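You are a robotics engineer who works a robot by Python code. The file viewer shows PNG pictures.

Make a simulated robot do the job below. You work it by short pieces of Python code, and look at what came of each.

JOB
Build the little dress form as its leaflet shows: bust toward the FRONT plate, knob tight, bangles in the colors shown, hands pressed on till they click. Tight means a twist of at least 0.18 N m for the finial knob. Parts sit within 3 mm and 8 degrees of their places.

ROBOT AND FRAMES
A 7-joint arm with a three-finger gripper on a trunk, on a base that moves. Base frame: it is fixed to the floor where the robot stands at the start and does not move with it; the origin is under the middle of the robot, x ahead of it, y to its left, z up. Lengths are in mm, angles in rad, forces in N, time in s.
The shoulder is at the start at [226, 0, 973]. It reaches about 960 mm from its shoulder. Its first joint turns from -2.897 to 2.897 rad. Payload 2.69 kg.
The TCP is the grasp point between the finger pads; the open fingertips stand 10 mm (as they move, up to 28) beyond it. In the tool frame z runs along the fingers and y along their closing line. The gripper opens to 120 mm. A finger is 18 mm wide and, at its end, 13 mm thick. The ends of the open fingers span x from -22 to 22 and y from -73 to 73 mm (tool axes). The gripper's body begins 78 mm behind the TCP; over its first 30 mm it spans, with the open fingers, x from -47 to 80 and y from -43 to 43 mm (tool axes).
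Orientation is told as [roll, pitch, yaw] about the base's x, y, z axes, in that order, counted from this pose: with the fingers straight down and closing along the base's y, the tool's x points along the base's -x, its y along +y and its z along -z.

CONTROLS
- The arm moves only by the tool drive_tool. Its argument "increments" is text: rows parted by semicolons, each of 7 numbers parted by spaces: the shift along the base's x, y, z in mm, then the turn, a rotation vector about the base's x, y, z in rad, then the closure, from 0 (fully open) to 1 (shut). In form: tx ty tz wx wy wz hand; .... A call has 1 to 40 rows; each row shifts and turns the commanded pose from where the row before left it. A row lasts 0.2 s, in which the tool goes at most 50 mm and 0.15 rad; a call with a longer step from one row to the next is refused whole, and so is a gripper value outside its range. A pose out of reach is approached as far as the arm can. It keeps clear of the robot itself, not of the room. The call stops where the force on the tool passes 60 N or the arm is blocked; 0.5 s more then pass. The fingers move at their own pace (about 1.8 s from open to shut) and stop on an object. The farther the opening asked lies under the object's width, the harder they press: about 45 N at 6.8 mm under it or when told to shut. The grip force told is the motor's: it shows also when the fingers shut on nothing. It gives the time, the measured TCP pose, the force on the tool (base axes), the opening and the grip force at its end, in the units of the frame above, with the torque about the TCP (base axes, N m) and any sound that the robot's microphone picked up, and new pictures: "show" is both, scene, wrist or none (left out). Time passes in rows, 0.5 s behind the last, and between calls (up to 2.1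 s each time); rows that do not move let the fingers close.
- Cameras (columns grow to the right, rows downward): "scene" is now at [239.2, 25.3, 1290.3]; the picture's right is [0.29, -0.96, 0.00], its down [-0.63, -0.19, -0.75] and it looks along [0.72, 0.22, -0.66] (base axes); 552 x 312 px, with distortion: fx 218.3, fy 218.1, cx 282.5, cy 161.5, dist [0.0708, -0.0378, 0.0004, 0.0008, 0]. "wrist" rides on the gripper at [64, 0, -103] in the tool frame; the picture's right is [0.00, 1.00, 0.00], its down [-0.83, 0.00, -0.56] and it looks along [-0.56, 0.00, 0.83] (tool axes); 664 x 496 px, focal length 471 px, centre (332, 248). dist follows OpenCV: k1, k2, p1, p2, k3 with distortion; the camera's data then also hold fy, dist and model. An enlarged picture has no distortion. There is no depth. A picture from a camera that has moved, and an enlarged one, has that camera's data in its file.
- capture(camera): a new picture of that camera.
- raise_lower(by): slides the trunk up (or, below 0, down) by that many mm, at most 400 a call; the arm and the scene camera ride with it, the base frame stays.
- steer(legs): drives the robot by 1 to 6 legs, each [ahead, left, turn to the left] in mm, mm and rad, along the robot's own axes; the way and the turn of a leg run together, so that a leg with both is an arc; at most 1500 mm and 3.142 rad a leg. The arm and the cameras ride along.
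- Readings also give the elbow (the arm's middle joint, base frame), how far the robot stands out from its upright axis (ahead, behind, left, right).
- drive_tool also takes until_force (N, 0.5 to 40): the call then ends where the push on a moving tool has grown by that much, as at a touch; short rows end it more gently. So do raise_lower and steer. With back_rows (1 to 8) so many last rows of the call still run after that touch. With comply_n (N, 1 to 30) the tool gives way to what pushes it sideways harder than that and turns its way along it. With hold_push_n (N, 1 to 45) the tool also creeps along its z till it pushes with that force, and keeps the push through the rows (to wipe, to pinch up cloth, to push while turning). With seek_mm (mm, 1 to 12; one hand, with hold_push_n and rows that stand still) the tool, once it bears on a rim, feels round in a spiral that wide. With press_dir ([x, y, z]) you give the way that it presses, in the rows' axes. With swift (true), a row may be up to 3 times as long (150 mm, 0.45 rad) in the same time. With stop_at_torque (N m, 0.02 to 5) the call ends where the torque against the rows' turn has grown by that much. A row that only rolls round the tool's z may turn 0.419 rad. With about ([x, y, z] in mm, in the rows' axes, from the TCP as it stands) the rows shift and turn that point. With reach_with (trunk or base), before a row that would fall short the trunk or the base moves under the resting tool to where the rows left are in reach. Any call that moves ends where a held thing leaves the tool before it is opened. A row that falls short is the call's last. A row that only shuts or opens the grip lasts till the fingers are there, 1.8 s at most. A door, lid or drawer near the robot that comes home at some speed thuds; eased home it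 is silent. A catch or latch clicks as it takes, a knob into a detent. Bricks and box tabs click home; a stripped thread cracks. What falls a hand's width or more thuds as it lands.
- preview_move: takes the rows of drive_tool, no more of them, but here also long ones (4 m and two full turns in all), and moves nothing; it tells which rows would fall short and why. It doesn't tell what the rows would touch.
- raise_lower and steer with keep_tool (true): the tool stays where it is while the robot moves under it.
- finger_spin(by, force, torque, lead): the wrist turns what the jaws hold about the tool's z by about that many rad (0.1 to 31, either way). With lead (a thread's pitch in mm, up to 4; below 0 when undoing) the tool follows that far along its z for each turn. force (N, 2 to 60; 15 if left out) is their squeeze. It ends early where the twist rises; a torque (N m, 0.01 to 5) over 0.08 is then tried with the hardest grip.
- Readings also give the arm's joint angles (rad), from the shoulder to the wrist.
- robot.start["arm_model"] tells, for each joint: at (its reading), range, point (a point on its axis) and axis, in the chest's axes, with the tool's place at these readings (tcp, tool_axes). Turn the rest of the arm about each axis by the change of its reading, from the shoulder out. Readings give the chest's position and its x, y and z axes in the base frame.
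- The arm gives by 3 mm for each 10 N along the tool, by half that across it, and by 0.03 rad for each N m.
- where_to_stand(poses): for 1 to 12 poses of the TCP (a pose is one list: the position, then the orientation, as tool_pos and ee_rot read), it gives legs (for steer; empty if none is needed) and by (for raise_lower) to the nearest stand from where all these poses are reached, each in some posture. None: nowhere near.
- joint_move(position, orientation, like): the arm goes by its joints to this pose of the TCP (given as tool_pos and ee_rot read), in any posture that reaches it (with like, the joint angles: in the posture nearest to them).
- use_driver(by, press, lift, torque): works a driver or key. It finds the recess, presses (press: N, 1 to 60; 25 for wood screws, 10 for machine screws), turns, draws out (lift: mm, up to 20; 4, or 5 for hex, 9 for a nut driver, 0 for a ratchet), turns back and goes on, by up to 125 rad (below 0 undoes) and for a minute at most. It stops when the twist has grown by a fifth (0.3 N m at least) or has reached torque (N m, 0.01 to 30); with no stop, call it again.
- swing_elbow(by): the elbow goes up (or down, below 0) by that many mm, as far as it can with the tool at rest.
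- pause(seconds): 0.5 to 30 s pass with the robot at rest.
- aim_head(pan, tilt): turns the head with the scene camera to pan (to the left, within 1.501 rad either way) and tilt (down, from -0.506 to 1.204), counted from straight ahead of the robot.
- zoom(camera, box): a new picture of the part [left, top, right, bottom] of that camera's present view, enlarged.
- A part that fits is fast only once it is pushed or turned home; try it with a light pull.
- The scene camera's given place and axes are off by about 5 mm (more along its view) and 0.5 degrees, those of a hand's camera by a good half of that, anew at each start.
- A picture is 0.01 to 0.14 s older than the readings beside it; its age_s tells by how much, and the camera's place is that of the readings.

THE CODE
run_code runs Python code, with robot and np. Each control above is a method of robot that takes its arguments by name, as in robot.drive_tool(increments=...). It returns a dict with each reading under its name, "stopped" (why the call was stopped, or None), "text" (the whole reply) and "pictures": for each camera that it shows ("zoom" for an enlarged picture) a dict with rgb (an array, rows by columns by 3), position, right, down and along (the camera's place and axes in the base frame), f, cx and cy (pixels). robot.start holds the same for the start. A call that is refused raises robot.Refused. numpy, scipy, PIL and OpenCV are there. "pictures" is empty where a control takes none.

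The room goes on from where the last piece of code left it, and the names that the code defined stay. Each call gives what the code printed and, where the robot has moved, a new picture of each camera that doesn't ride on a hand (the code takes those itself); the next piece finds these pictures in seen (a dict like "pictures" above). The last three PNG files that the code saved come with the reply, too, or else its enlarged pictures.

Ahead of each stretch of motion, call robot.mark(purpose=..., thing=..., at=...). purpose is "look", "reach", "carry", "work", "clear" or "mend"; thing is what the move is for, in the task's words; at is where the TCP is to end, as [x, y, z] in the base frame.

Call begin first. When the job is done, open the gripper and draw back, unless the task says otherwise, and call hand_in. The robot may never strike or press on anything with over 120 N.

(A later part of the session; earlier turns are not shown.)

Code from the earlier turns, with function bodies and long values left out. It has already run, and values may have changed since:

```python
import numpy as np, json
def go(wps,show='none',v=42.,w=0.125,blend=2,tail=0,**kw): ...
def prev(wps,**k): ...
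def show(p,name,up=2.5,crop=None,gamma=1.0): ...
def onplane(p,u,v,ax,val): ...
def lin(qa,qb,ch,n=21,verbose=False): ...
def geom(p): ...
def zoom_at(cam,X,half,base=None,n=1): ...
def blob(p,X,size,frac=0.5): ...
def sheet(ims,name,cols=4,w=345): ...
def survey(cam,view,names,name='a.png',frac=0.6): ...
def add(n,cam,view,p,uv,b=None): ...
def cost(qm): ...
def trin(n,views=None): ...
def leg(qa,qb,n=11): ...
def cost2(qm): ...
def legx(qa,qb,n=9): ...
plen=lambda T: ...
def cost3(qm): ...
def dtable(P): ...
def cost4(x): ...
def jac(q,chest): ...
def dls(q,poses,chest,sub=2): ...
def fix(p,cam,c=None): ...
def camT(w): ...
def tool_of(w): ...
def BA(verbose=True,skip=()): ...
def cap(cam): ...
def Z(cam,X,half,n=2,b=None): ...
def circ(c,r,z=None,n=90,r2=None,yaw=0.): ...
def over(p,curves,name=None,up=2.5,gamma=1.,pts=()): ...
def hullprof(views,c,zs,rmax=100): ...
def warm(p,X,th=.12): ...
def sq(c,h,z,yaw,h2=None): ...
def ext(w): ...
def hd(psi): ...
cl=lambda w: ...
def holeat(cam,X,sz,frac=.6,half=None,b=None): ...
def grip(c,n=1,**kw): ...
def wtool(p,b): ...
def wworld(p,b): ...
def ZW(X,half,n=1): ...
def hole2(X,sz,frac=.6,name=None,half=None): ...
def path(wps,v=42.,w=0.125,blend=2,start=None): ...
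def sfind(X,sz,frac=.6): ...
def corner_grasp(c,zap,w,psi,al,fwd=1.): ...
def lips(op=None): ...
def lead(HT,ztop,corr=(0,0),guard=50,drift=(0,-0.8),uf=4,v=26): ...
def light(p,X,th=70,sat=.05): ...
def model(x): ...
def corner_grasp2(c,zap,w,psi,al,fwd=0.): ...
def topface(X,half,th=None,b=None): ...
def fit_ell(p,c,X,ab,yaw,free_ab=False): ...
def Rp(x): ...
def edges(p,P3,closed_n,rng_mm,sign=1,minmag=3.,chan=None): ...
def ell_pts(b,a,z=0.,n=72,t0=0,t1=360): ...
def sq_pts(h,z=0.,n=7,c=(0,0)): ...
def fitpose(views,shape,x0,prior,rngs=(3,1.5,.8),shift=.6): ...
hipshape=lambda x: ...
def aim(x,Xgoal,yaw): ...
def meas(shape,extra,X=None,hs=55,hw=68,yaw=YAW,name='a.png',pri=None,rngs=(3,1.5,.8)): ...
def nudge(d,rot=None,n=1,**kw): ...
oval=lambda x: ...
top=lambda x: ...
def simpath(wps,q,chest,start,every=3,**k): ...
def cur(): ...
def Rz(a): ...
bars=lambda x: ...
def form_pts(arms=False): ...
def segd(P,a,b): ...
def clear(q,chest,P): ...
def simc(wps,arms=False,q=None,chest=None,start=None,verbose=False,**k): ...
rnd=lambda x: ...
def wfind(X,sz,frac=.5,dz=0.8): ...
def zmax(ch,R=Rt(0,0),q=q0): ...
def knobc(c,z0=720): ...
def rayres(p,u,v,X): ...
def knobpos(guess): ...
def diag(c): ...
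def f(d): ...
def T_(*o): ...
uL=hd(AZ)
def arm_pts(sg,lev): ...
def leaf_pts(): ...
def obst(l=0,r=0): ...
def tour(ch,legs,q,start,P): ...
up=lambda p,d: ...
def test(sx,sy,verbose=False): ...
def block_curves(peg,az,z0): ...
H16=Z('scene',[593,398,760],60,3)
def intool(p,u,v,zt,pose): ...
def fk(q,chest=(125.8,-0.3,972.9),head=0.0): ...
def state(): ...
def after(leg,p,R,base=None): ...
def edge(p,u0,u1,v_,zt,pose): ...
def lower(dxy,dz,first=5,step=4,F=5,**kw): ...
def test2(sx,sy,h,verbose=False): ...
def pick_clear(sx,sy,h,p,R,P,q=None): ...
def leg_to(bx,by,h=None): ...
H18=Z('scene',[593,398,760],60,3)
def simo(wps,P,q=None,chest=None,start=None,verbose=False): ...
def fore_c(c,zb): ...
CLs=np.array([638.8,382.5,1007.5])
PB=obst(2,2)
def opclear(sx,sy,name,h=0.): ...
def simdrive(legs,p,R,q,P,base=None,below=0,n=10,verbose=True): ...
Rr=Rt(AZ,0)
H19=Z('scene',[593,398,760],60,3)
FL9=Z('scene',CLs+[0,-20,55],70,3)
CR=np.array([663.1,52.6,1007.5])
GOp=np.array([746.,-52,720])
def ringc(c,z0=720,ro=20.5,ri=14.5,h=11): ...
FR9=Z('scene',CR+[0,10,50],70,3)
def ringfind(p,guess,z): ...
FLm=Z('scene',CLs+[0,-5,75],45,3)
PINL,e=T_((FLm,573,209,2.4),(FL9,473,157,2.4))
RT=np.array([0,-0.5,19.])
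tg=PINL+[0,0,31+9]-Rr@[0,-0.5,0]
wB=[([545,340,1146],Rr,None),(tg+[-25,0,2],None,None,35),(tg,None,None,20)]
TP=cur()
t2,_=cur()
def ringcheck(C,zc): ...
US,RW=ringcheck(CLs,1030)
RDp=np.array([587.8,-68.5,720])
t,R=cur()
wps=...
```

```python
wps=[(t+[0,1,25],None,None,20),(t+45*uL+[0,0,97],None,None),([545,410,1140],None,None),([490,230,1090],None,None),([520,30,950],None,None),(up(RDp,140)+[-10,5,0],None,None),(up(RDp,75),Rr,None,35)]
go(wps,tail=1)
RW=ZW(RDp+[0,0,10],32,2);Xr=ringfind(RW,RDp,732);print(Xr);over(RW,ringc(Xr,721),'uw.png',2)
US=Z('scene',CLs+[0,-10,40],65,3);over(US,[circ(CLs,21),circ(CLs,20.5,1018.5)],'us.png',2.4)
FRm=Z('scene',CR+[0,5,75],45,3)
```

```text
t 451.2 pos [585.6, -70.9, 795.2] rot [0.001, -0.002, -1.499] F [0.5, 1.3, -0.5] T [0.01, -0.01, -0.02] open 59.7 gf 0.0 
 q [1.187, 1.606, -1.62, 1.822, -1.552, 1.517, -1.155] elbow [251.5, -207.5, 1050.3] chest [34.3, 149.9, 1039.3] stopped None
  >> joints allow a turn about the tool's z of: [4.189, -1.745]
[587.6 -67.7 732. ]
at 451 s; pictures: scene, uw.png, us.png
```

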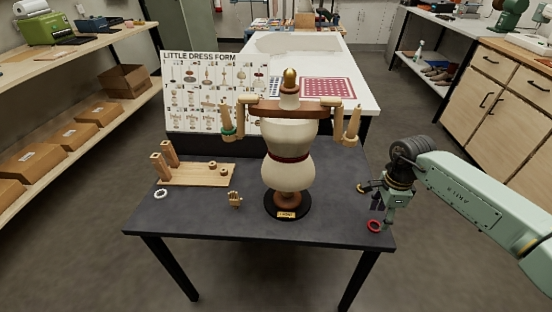

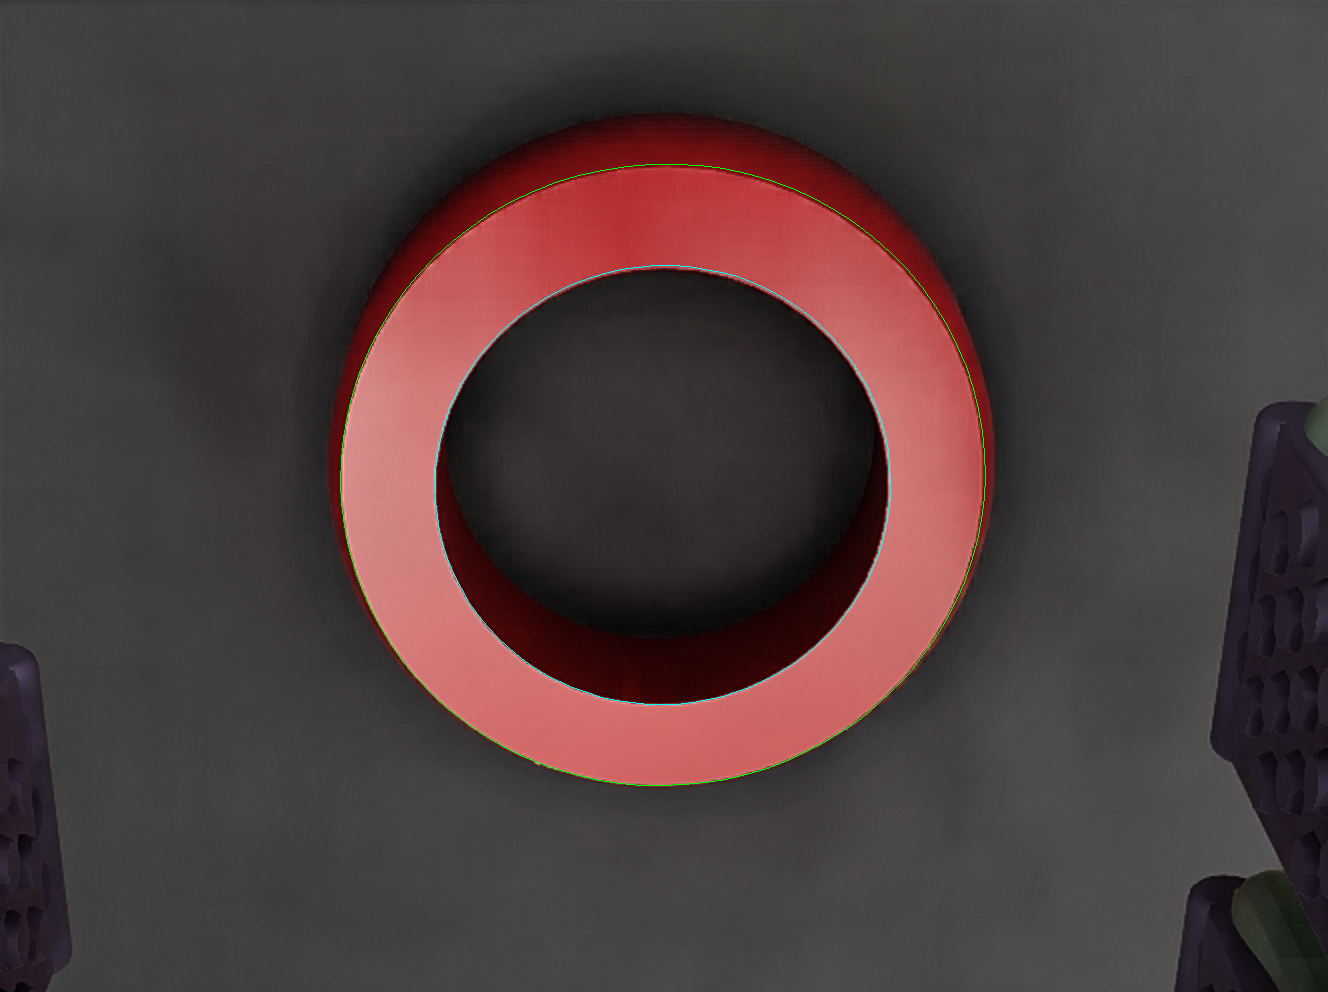

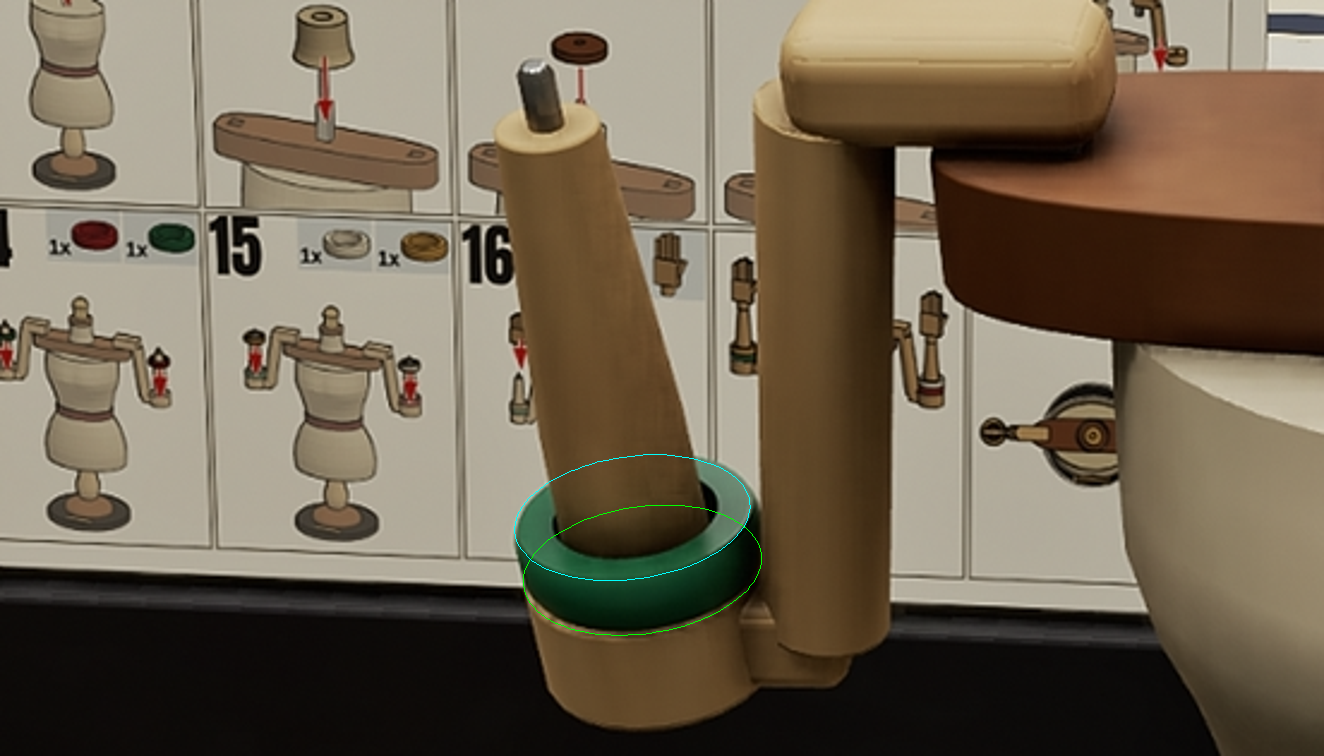

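```python
def ringgrip(Xr,R_):
    tg=Xr+R_@[0,0.7,0];tg[2]=750.8
    go([(tg,R_,cl(54))],v=22,tail=1);grip(cl(34));t,R=cur()
    p=ZW(Xr,32,2);zt=t[2]-732;c=ringfind(p,Xr,732);return R.T@(c-t)
RT=ringgrip(Xr,Rr);print('ring in tool',RT)
over(FRm,fore_c(CR,1007.5),'fl.png',2.4)
```

```text
t 452.6 pos [588.9, -68.4, 749.7] rot [0.001, -0.002, -1.499] F [-0.1, -1.5, 0.3] T [0.0, 0.0, 0.01] open 54.1 gf 0.2 
 q [1.171, 1.552, -1.691, 1.806, -1.62, 1.459, -1.15] elbow [259.4, -203.4, 1029.0] chest [34.3, 149.9, 1039.3] stopped None
  >> joints allow a turn about the tool's z of: [4.189, -1.745]
t 453.9 pos [589.0, -68.4, 749.6] rot [0.001, -0.002, -1.499] F [-0.5, 0.1, 0.5] T [0.03, 0.0, 0.01] open 42.6 gf 43.8 
 q [1.171, 1.552, -1.693, 1.806, -1.62, 1.459, -1.15] elbow [259.4, -203.4, 1029.0] chest [34.3, 149.9, 1039.3] stopped None
  >> mean force: [0.11, -0.07, -0.08]
  >> joints allow a turn about the tool's z of: [4.189, -1.745]
ring in tool [ 1.08 -0.76 17.54]
at 454 s; pictures: scene, fl.png
```

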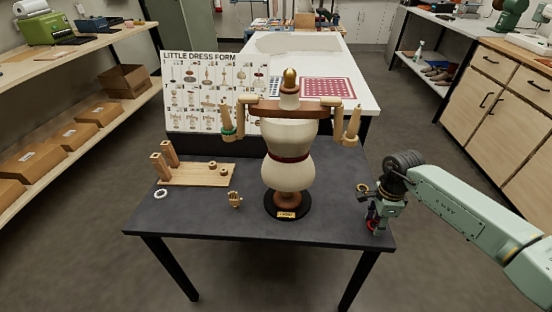

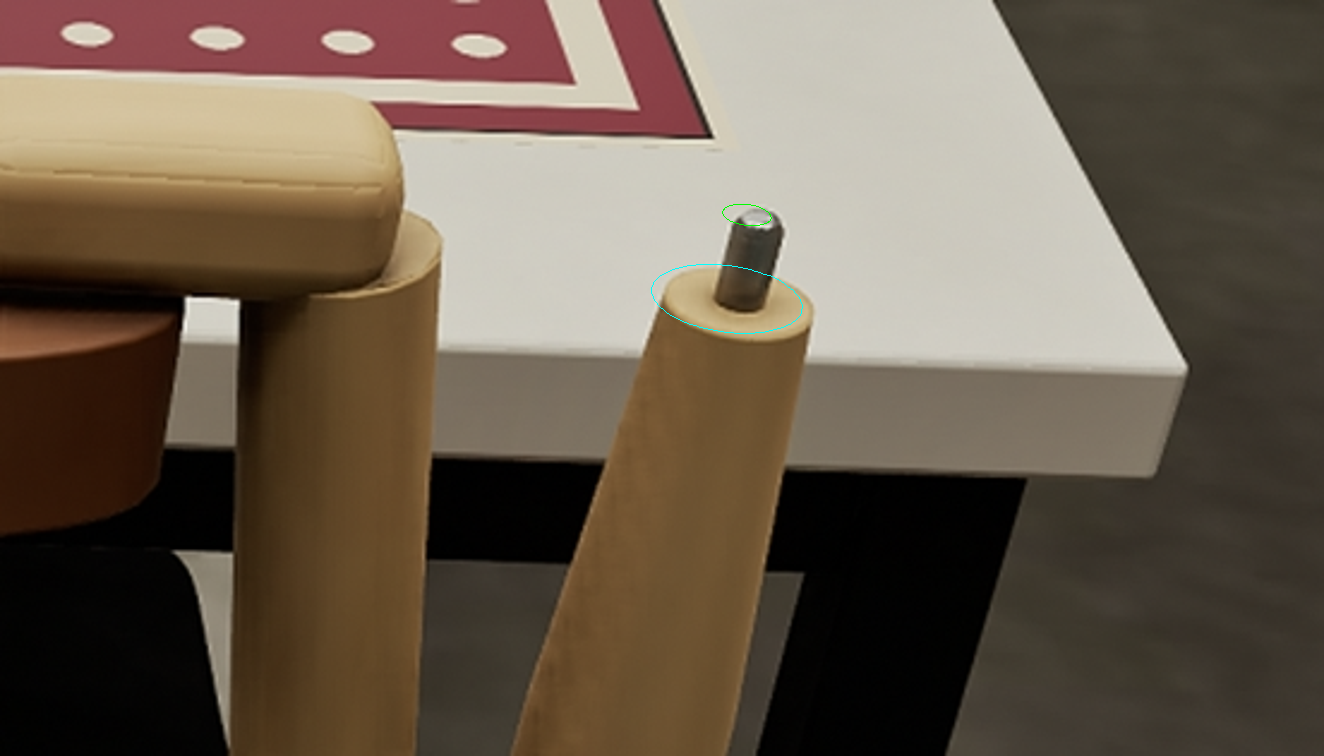

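```python
PINR,e=T_((FRm,758,216,2.4),(FR9,712,200,2.4));print(PINR,e)
robot.mark(purpose='carry',thing='red bangle',at=[662.5,53,1041])
t,R=cur()
tg=PINR+[0,0,30+10]-Rr@np.r_[RT[:2],0]
wps=[(t+[0,0,60],None,None,30),([592,-62,1040],None,None),([630,-5,1143],None,None),(tg,None,None,25)]
simo(wps,PB);go(wps,tail=1)
def pinlook(PIN,C):
    t,R=cur()
    RW=ZW(PIN+[0,0,5],30,2);over(RW,[circ(PIN,2.7),circ(PIN,8.5,PIN[2]-10.5),circ(t+R@RT,14.5),circ(C,21)],'uw.png',2)
    US=Z('scene',PIN+[0,0,0],45,3);over(US,[circ(PIN,2.7),circ(t+R@RT,20.5),circ(t+R@RT,14.5),circ(C,21)],'us.png',2.4);print('ring',t+R@RT);return RW,US
RW,US=pinlook(PINR,CR)
```

```text
[ 662.8   51.5 1103.7] [0.1, 0.1]
rows 16 min clearance {'upper': 282, 'fore': 64, 'wrist': 62, 'cam': 44} max ik err 0.2 max q1 1.18 end q [ 0.71  2.1  -1.32  1.19 -1.14  1.97 -1.15] elbow [ 360.  -75. 1227.]
t 457.6 pos [663.9, 51.1, 1143.0] rot [0.001, -0.002, -1.499] F [0.6, 0.5, -0.4] T [-0.01, 0.01, 0.01] open 42.6 gf 43.5 
 q [0.703, 2.098, -1.314, 1.183, -1.145, 1.977, -1.152] elbow [362.6, -74.1, 1223.1] chest [35.7, 151.1, 1034.6] stopped None
  >> joints allow a turn about the tool's z of: [4.189, -1.745]
ring [ 663.47   52.13 1125.62]
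at 458 s; pictures: scene, uw.png, us.png
```

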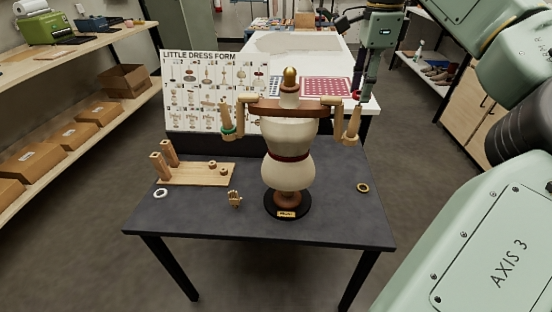

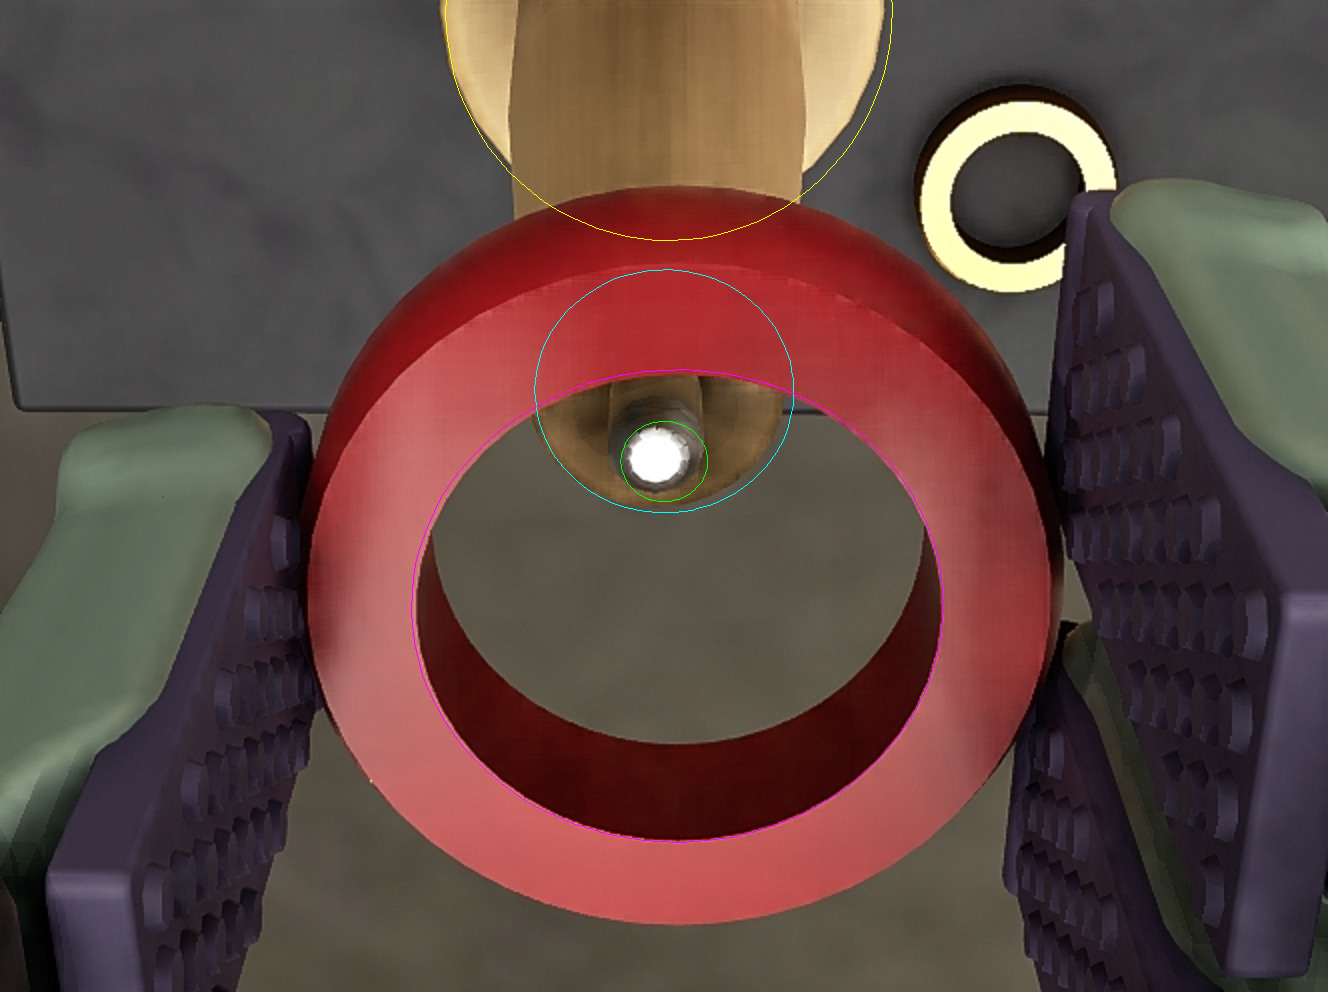

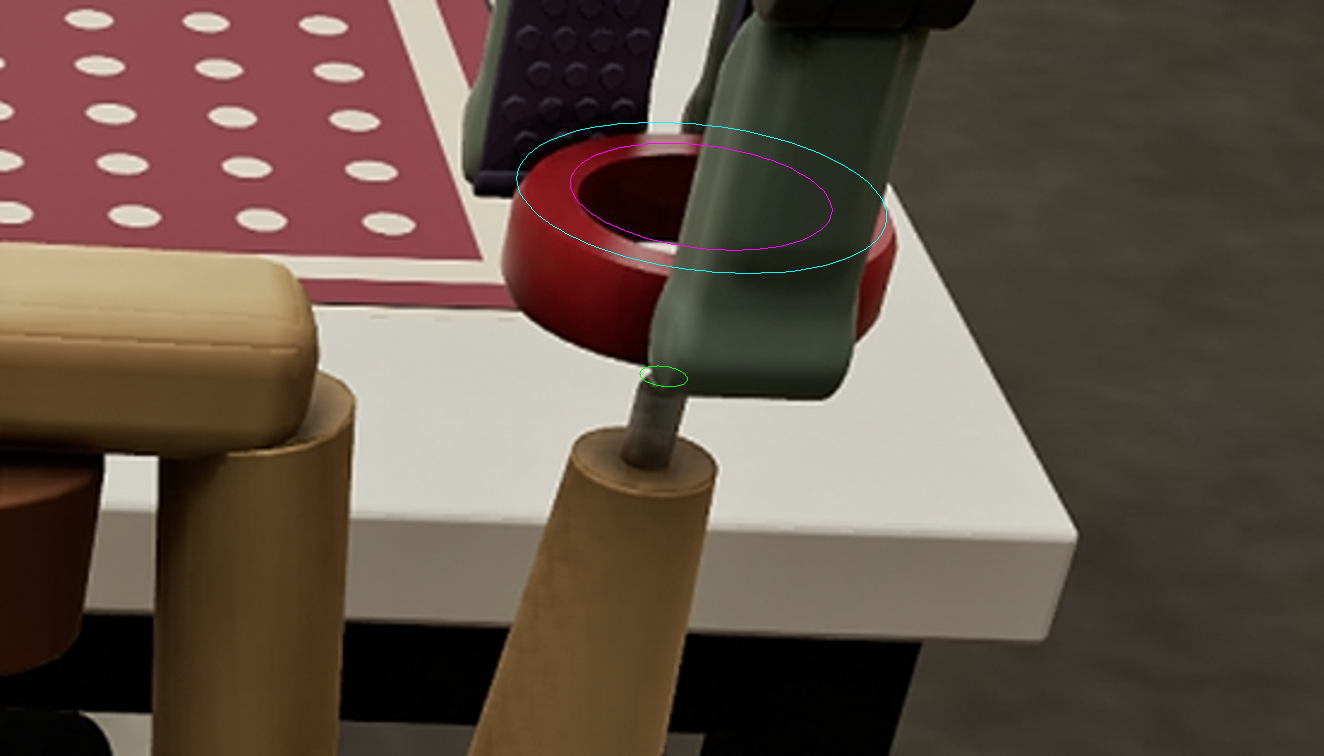

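```python
def ringdown(dxy,zend,C):
    t,R=cur()
    go([(t+[dxy[0],dxy[1],-14],None,None,16),(t+[dxy[0],dxy[1],-55],None,None,20)],blend=1)
    t2,_=cur();r=lower([0,0],t2[2]-zend,first=5,step=5,F=4)
    return ringcheck(C,zend-12)
US,RW=ringdown([-1.0,1.3],1040.5,CR)
```

```text
t 458.8 pos [664.1, 53.4, 1089.0] rot [0.001, -0.002, -1.499] F [-0.3, 0.3, -0.1] T [0.02, 0.01, 0.01] open 42.6 gf 43.6 
 q [0.759, 2.023, -1.332, 1.337, -1.168, 1.887, -1.091] elbow [362.0, -96.1, 1200.5] chest [35.7, 151.1, 1034.6] stopped None
  >> joints allow a turn about the tool's z of: [4.014, -1.92]
t 461.2 pos [662.9, 52.3, 1042.2] rot [-0.001, -0.002, -1.499] F [-0.4, 0.2, -0.8] T [-0.01, -0.01, 0.0] open 42.6 gf 43.7 
 q [0.796, 1.96, -1.361, 1.445, -1.201, 1.815, -1.054] elbow [357.7, -108.3, 1181.1] chest [35.7, 151.1, 1034.6] stopped None
  >> joints allow a turn about the tool's z of: [4.014, -1.92]
at 461 s; pictures: scene, us.png, uw.png
```

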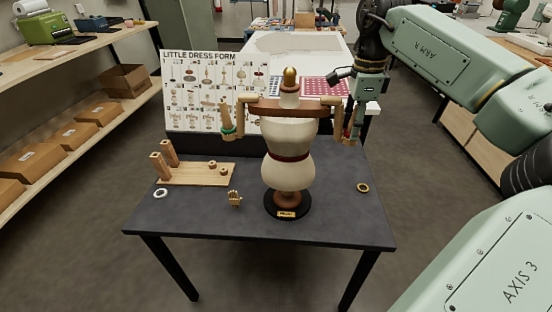

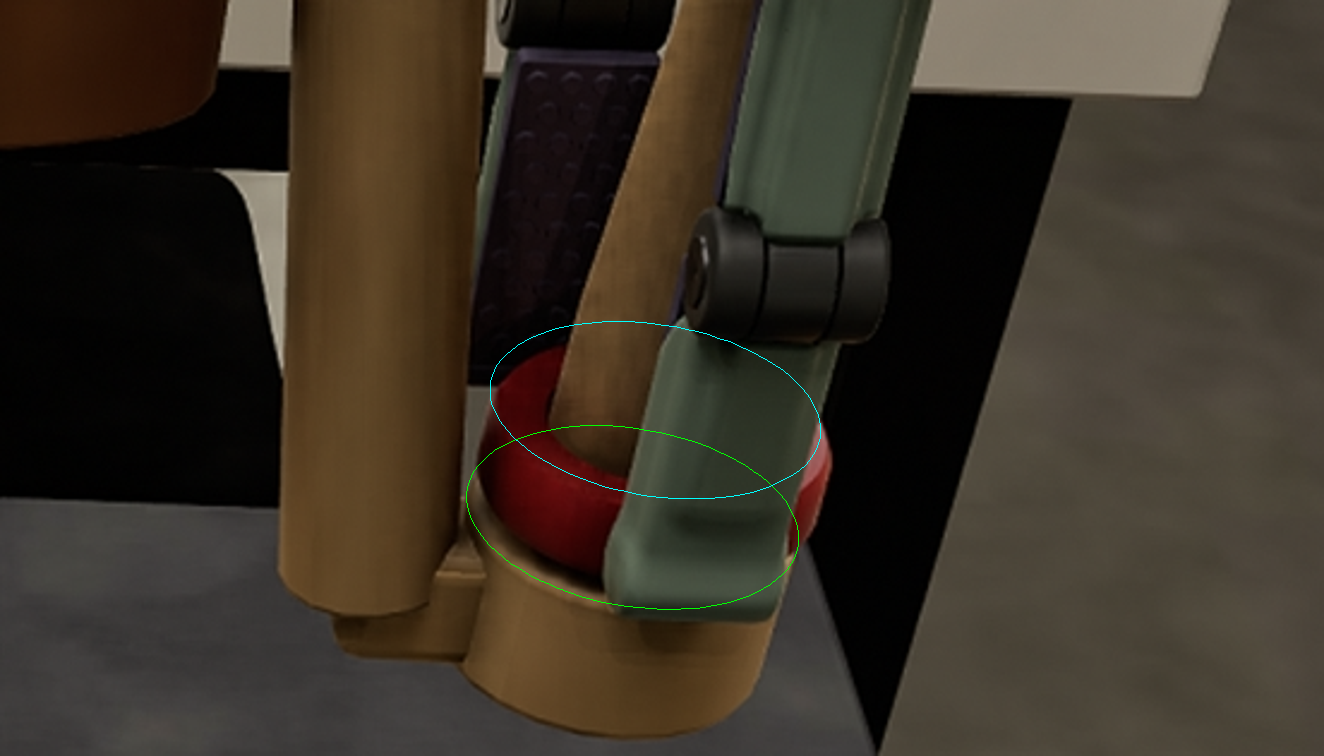

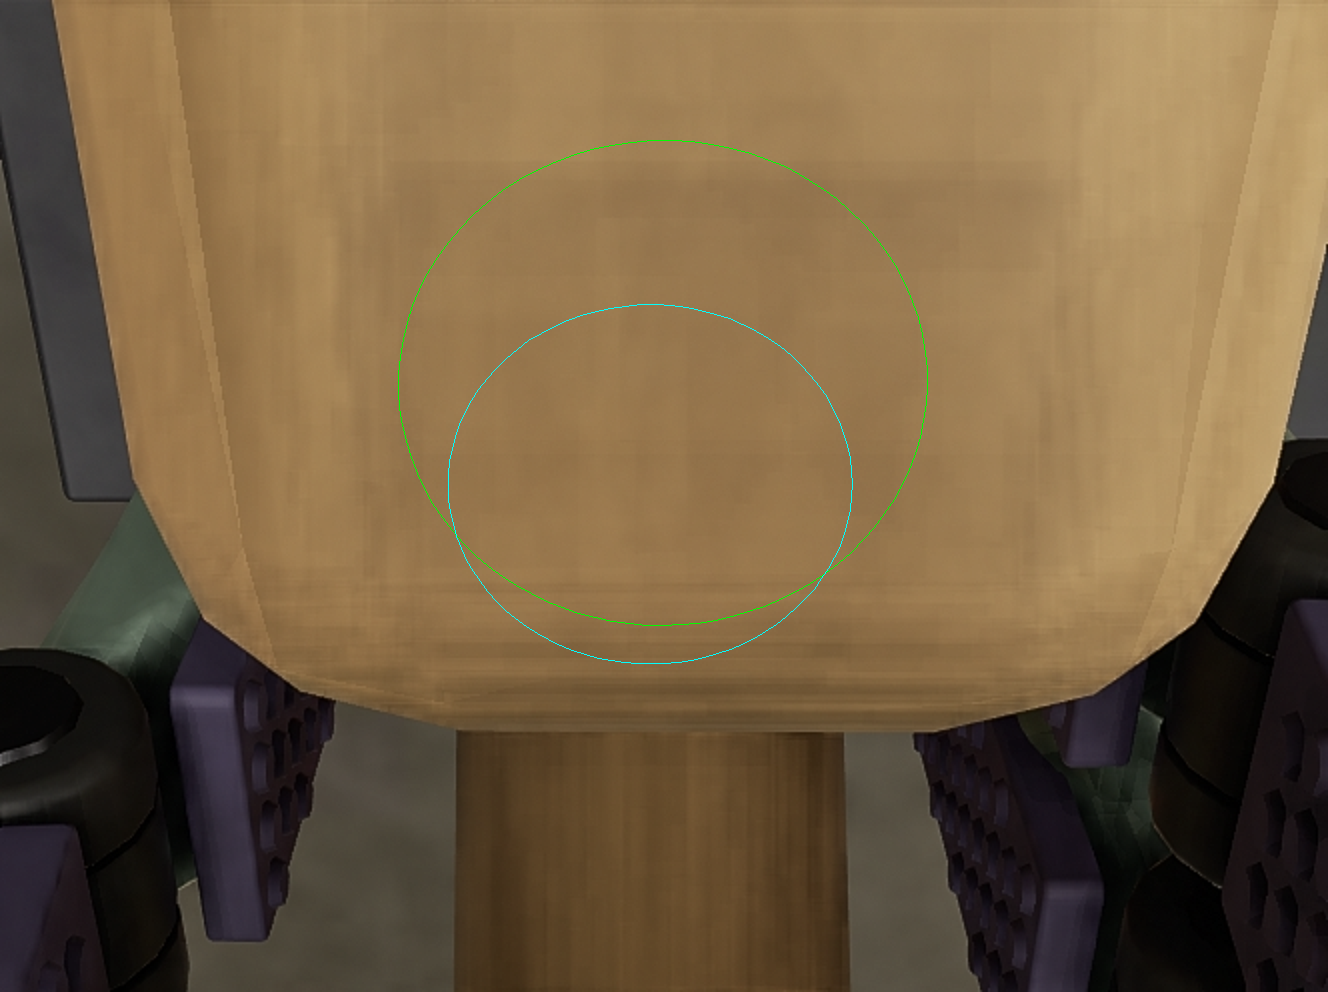

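```python
robot.mark(purpose='clear',thing='red bangle',at=[667,0,1085])
grip(cl(60))
robot.mark(purpose='reach',thing='gold bangle',at=[746,-52,751])
t,R=cur()
wps=[(t+[0,0,25],None,None,20),(t-60*uL+[0,0,45],None,None,35),([735,-58,1030],None,None),(up(GOp,160),None,None),(up(GOp,75),Rr,None,35)]
simo(wps+[(up(GOp,31),None,None)],PB);prev(wps+[(up(GOp,31),None,None)])
go(wps,tail=1)
RW=ZW(GOp+[0,0,10],32,2);Xr=ringfind(RW,GOp,732);print(Xr);over(RW,ringc(Xr,721),'uw.png',2)
US=Z('scene',CR+[0,10,40],65,3);over(US,[circ(CR,21),circ(CR,20.5,1018.5)],'us.png',2.4)
```

```text
t 462.1 pos [662.8, 52.3, 1042.3] rot [0.001, -0.002, -1.499] F [-0.9, 0.3, -0.4] T [0.05, 0.0, 0.0] open 59.8 gf 0.1 
 q [0.796, 1.96, -1.361, 1.445, -1.203, 1.815, -1.054] elbow [357.7, -108.3, 1181.1] chest [35.6, 151.1, 1034.6] stopped None
  >> mean force: [-0.17, 0.41, -0.03]
  >> joints allow a turn about the tool's z of: [4.014, -1.92]
rows 15 min clearance {'upper': 235, 'fore': 41, 'wrist': 6, 'cam': 24} max ik err 0.2 max q1 0.81 end q [ 0.73  1.55 -1.67  1.16 -1.55  1.47 -1.36] elbow [ 392. -117. 1023.]
15 every row is in reach
t 465.3 pos [746.0, -52.2, 795.0] rot [-0.001, -0.002, -1.499] F [0.3, 0.7, 0.4] T [0.01, -0.01, 0.01] open 59.8 gf 0.1 
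 q [0.733, 1.606, -1.641, 1.171, -1.513, 1.522, -1.354] elbow [390.4, -121.9, 1048.1] chest [35.6, 151.1, 1034.6] stopped None
  >> joints allow a turn about the tool's z of: [4.363, -1.571]
[746.2 -51.8 732. ]
at 465 s; pictures: scene, uw.png, us.png
```

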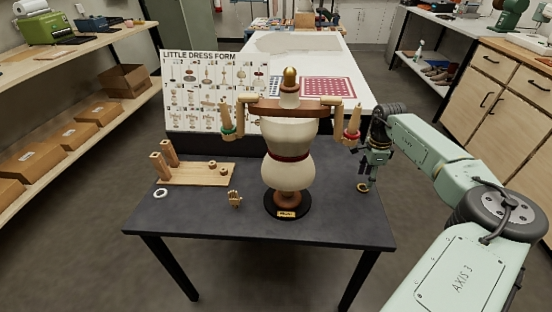

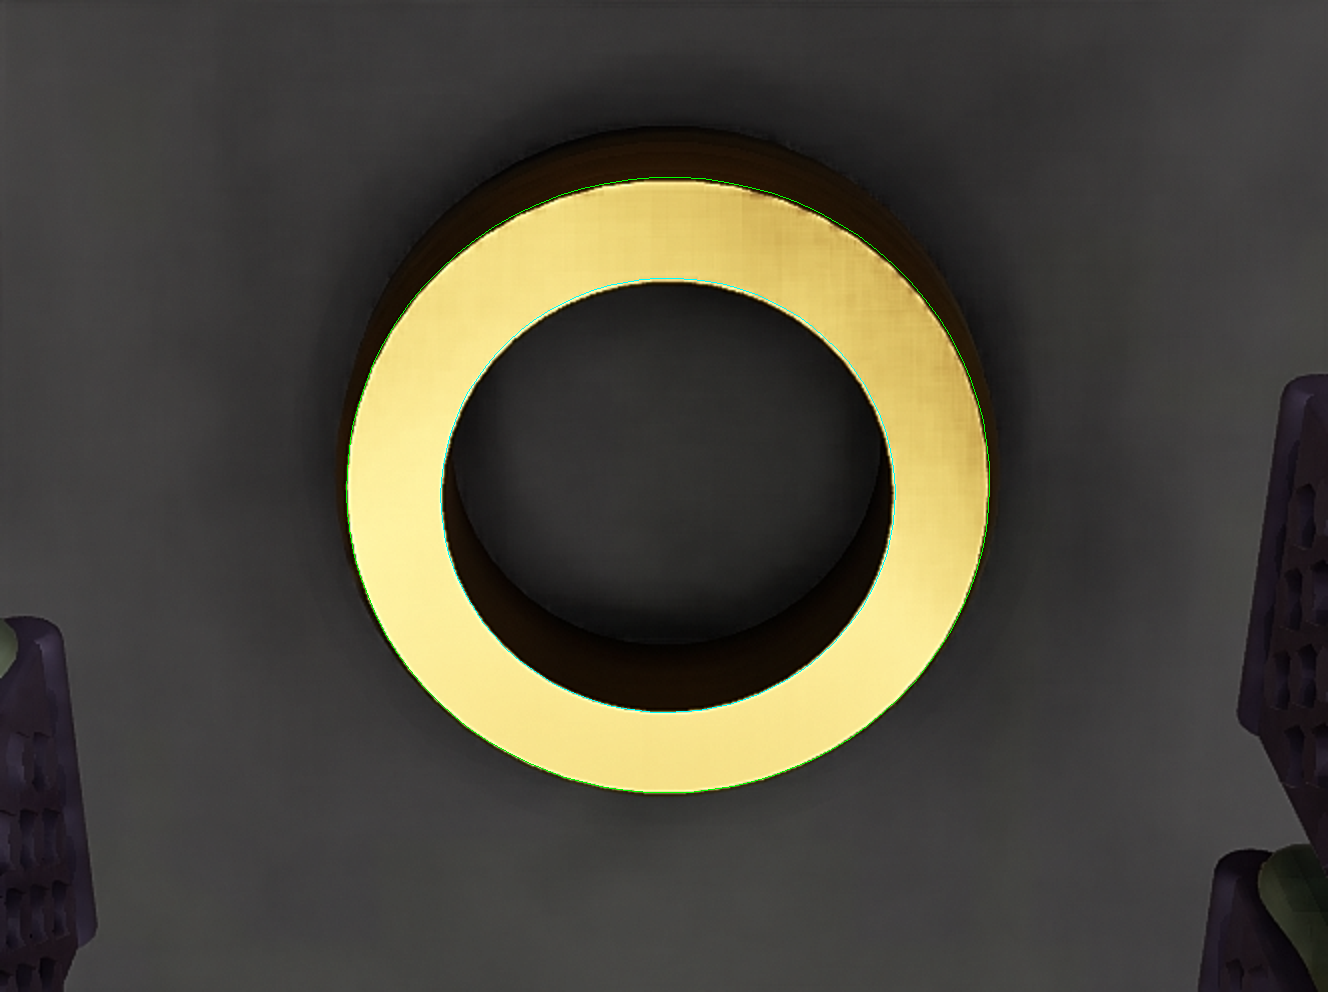

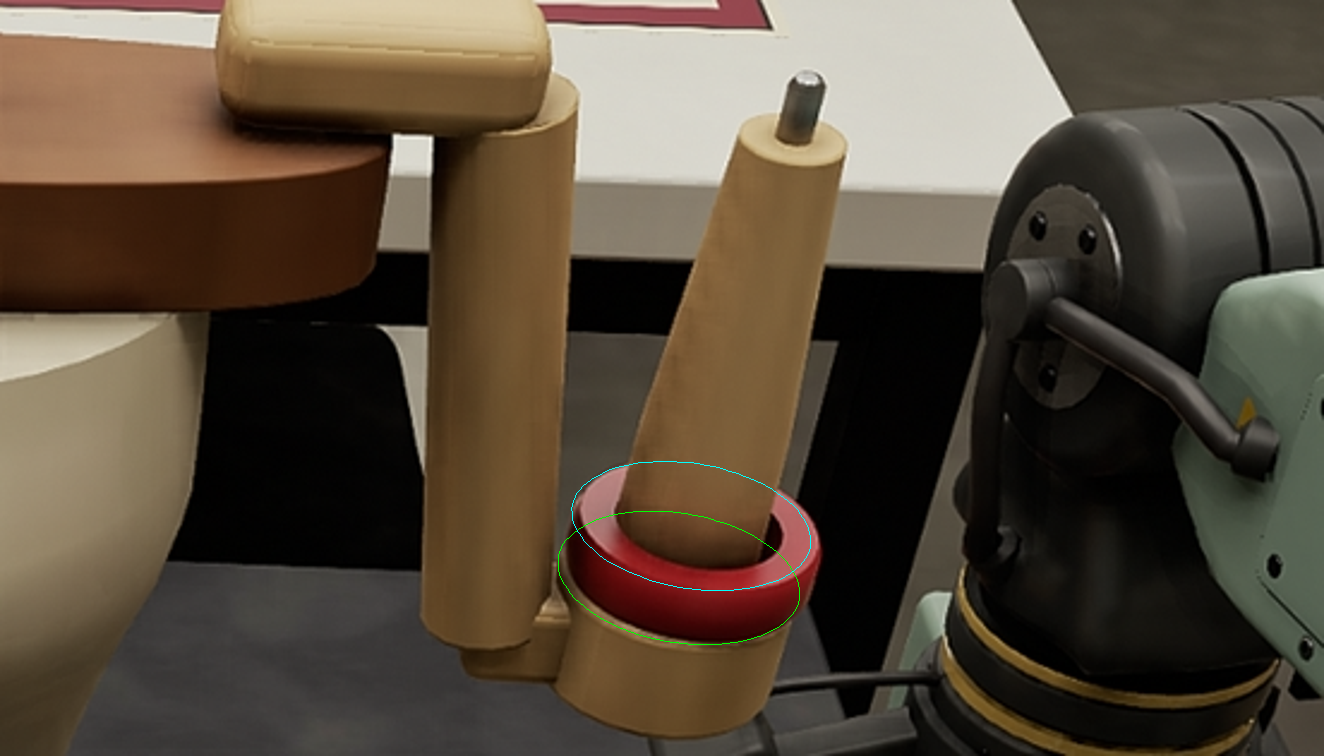

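```python
RT=ringgrip(Xr,Rr);print('ring in tool',RT)
H1m=Z('scene',[593,398,760],45,3)
show(H1m,'a.png',2.4);show(H19,'b.png',2.4);show(H18,'c.png',2.4)
print(H1m['position'],H19['position'],H18['position'])
```

```text
t 466.4 pos [747.0, -49.5, 749.0] rot [-0.002, -0.003, -1.49] F [0.8, -0.2, 0.5] T [0.02, 0.04, -0.01] open 53.8 gf 0.0 
 q [0.717, 1.548, -1.679, 1.15, -1.55, 1.464, -1.367] elbow [392.5, -118.0, 1024.6] chest [35.6, 151.2, 1034.6] stopped None
  >> joints allow a turn about the tool's z of: [4.363, -1.571]
t 467.6 pos [746.7, -49.6, 748.8] rot [0.008, -0.002, -1.488] F [-0.6, -0.3, 0.4] T [0.0, 0.0, -0.04] open 42.3 gf 43.8 
 q [0.726, 1.548, -1.679, 1.162, -1.553, 1.457, -1.361] elbow [392.7, -117.5, 1023.9] chest [35.6, 151.2, 1034.6] stopped None
  >> mean force: [0.14, -0.17, 0.23]
  >> joints allow a turn about the tool's z of: [4.363, -1.571]
ring in tool [ 0.26 -0.42 16.8 ]
[ 154.54  159.18 1341.15] [ 396.43  -72.45 1343.35] [ 156.53  655.91 1343.85]
at 468 s; pictures: scene, a.png, b.png, c.png
```

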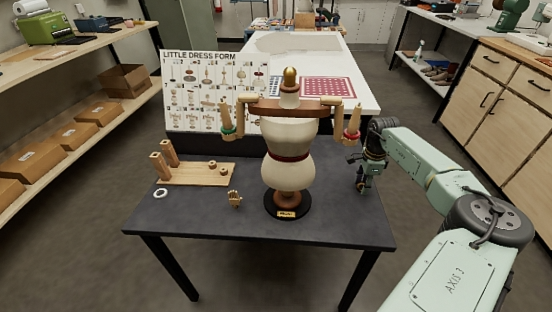

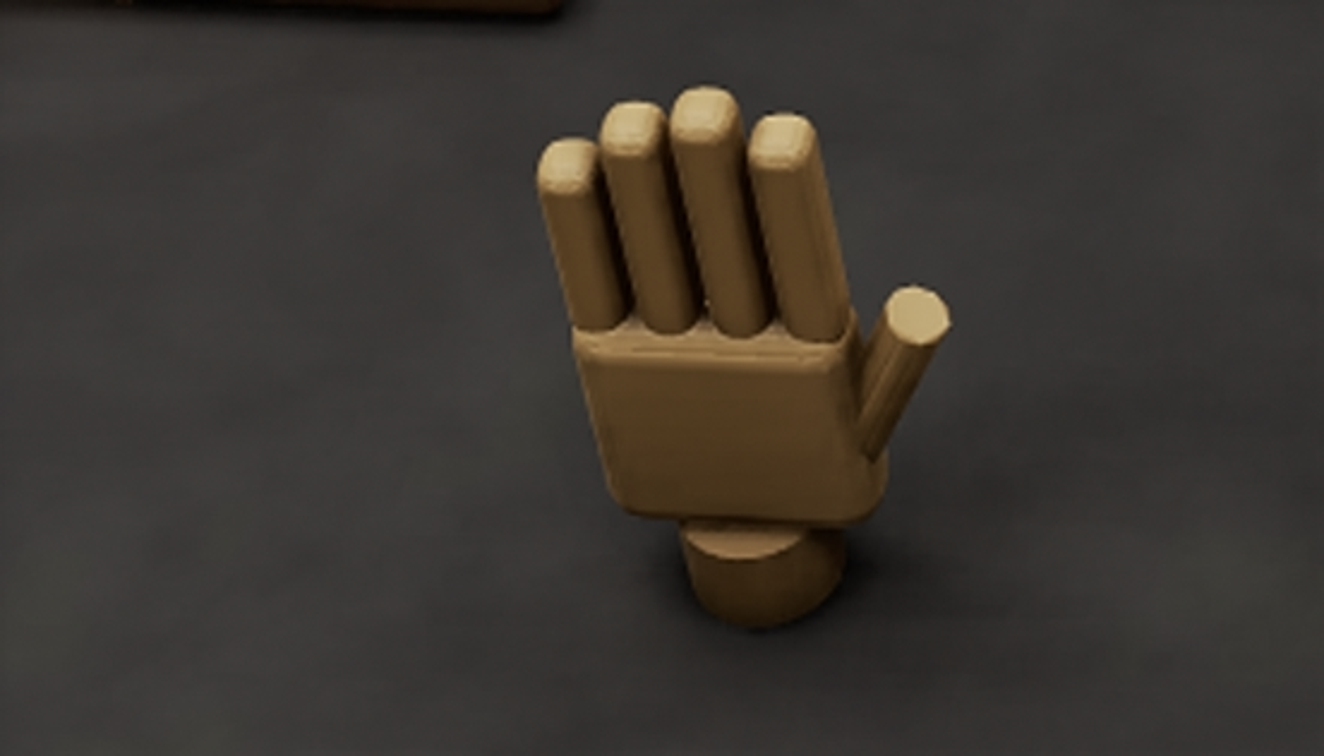

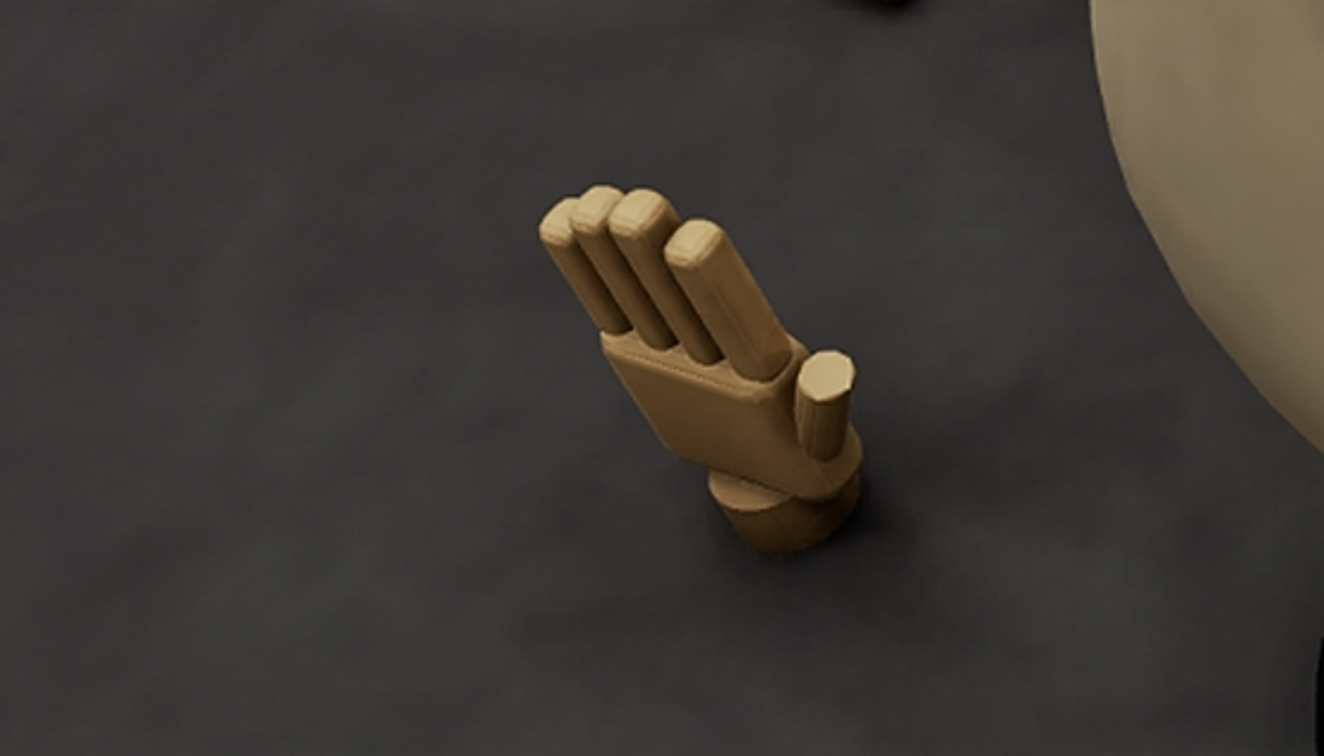

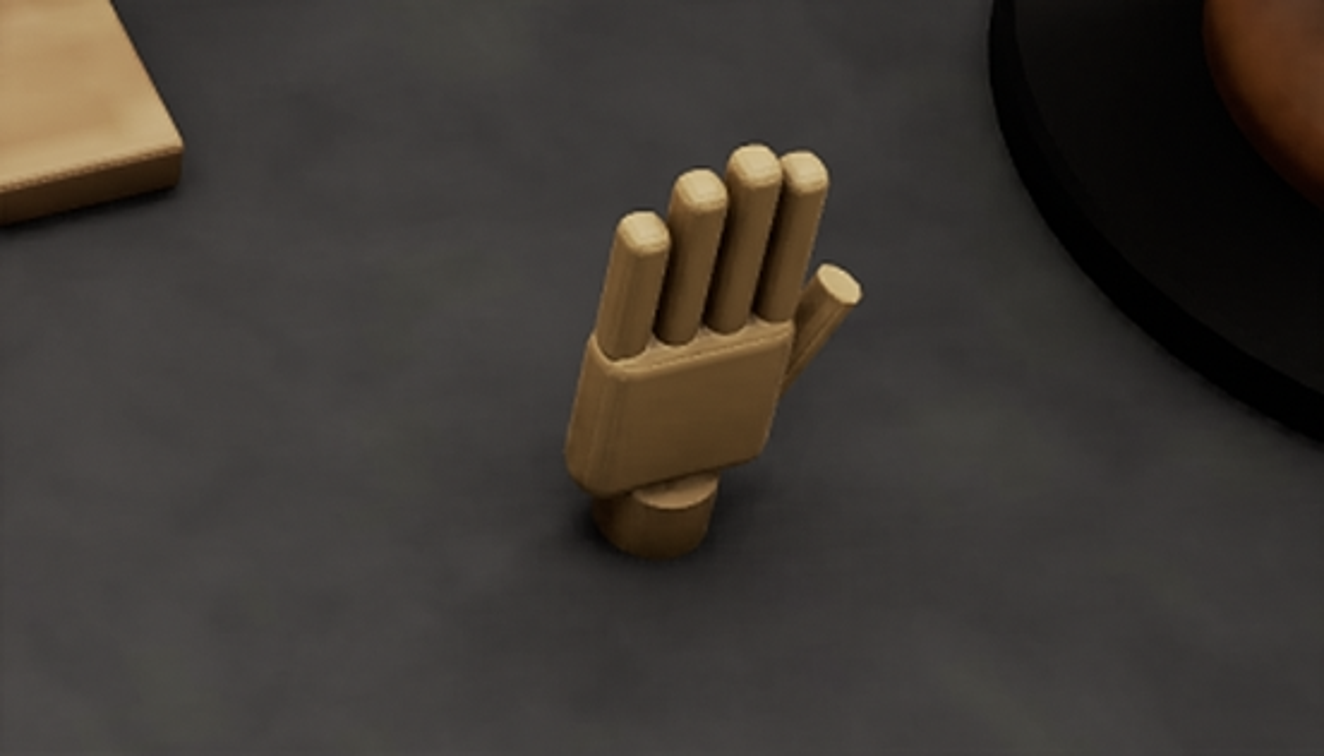

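```python
TIPS=[T_((H1m,*a,2.4),(H19,*b_,2.4),(H18,*c,2.4)) for a,b_,c in[((569,160),(559,215),(642,228)),((634,122),(596,204),(699,186)),((706,106),(640,208),(754,162)),((782,135),(694,239),(804,168)),((917,316),(826,375),(838,284))]]
for x_ in TIPS: print(x_)
tp=np.array([x_[0] for x_ in TIPS]);H1c=tp[:4].mean(0);H1c[2]=720
pf=np.polyfit(tp[:,1],tp[:,0],1);print(H1c,'axis az',90-np.degrees(np.arctan(pf[0])))
def hand_c(c,az,z0=None,w=17,th=7,zp=(13,47),rw=10):
    z0=c[2] if z0 is None else z0;u=hd(az);v=hd(az+90);P=np.array([c[0],c[1],z0])
    face=lambda s:np.array([P+u*a+v*s*th+[0,0,z] for a,z in[(-w,zp[0]),(w,zp[0]),(w,zp[1]),(-w,zp[1]),(-w,zp[0])]])
    return [circ(P,rw),circ(P,rw,z0+zp[0]),face(1),face(-1)]
A1z=90-np.degrees(np.arctan(pf[0]))
sheet([over(p,hand_c(H1c,A1z),None,2) for p in(H1m,H19,H18,H16)],'a.png',2,690)
```

```text
(array([596.5, 405.6, 794.1]), [0.6, 0.6, 0.3])
(array([598. , 396.9, 800.3]), [0.3, 0.4, 0.3])
(array([599.1, 388.1, 802.9]), [0.3, 0.3, 0.5])
(array([599.2, 379.4, 799.5]), [0.1, 0.4, 0.4])
(array([600. , 367.8, 768.5]), [0.1, 0.4, 0.3])
[598.2 392.5 720. ] axis az 94.97789667773272
at 468 s; pictures: a.png
```

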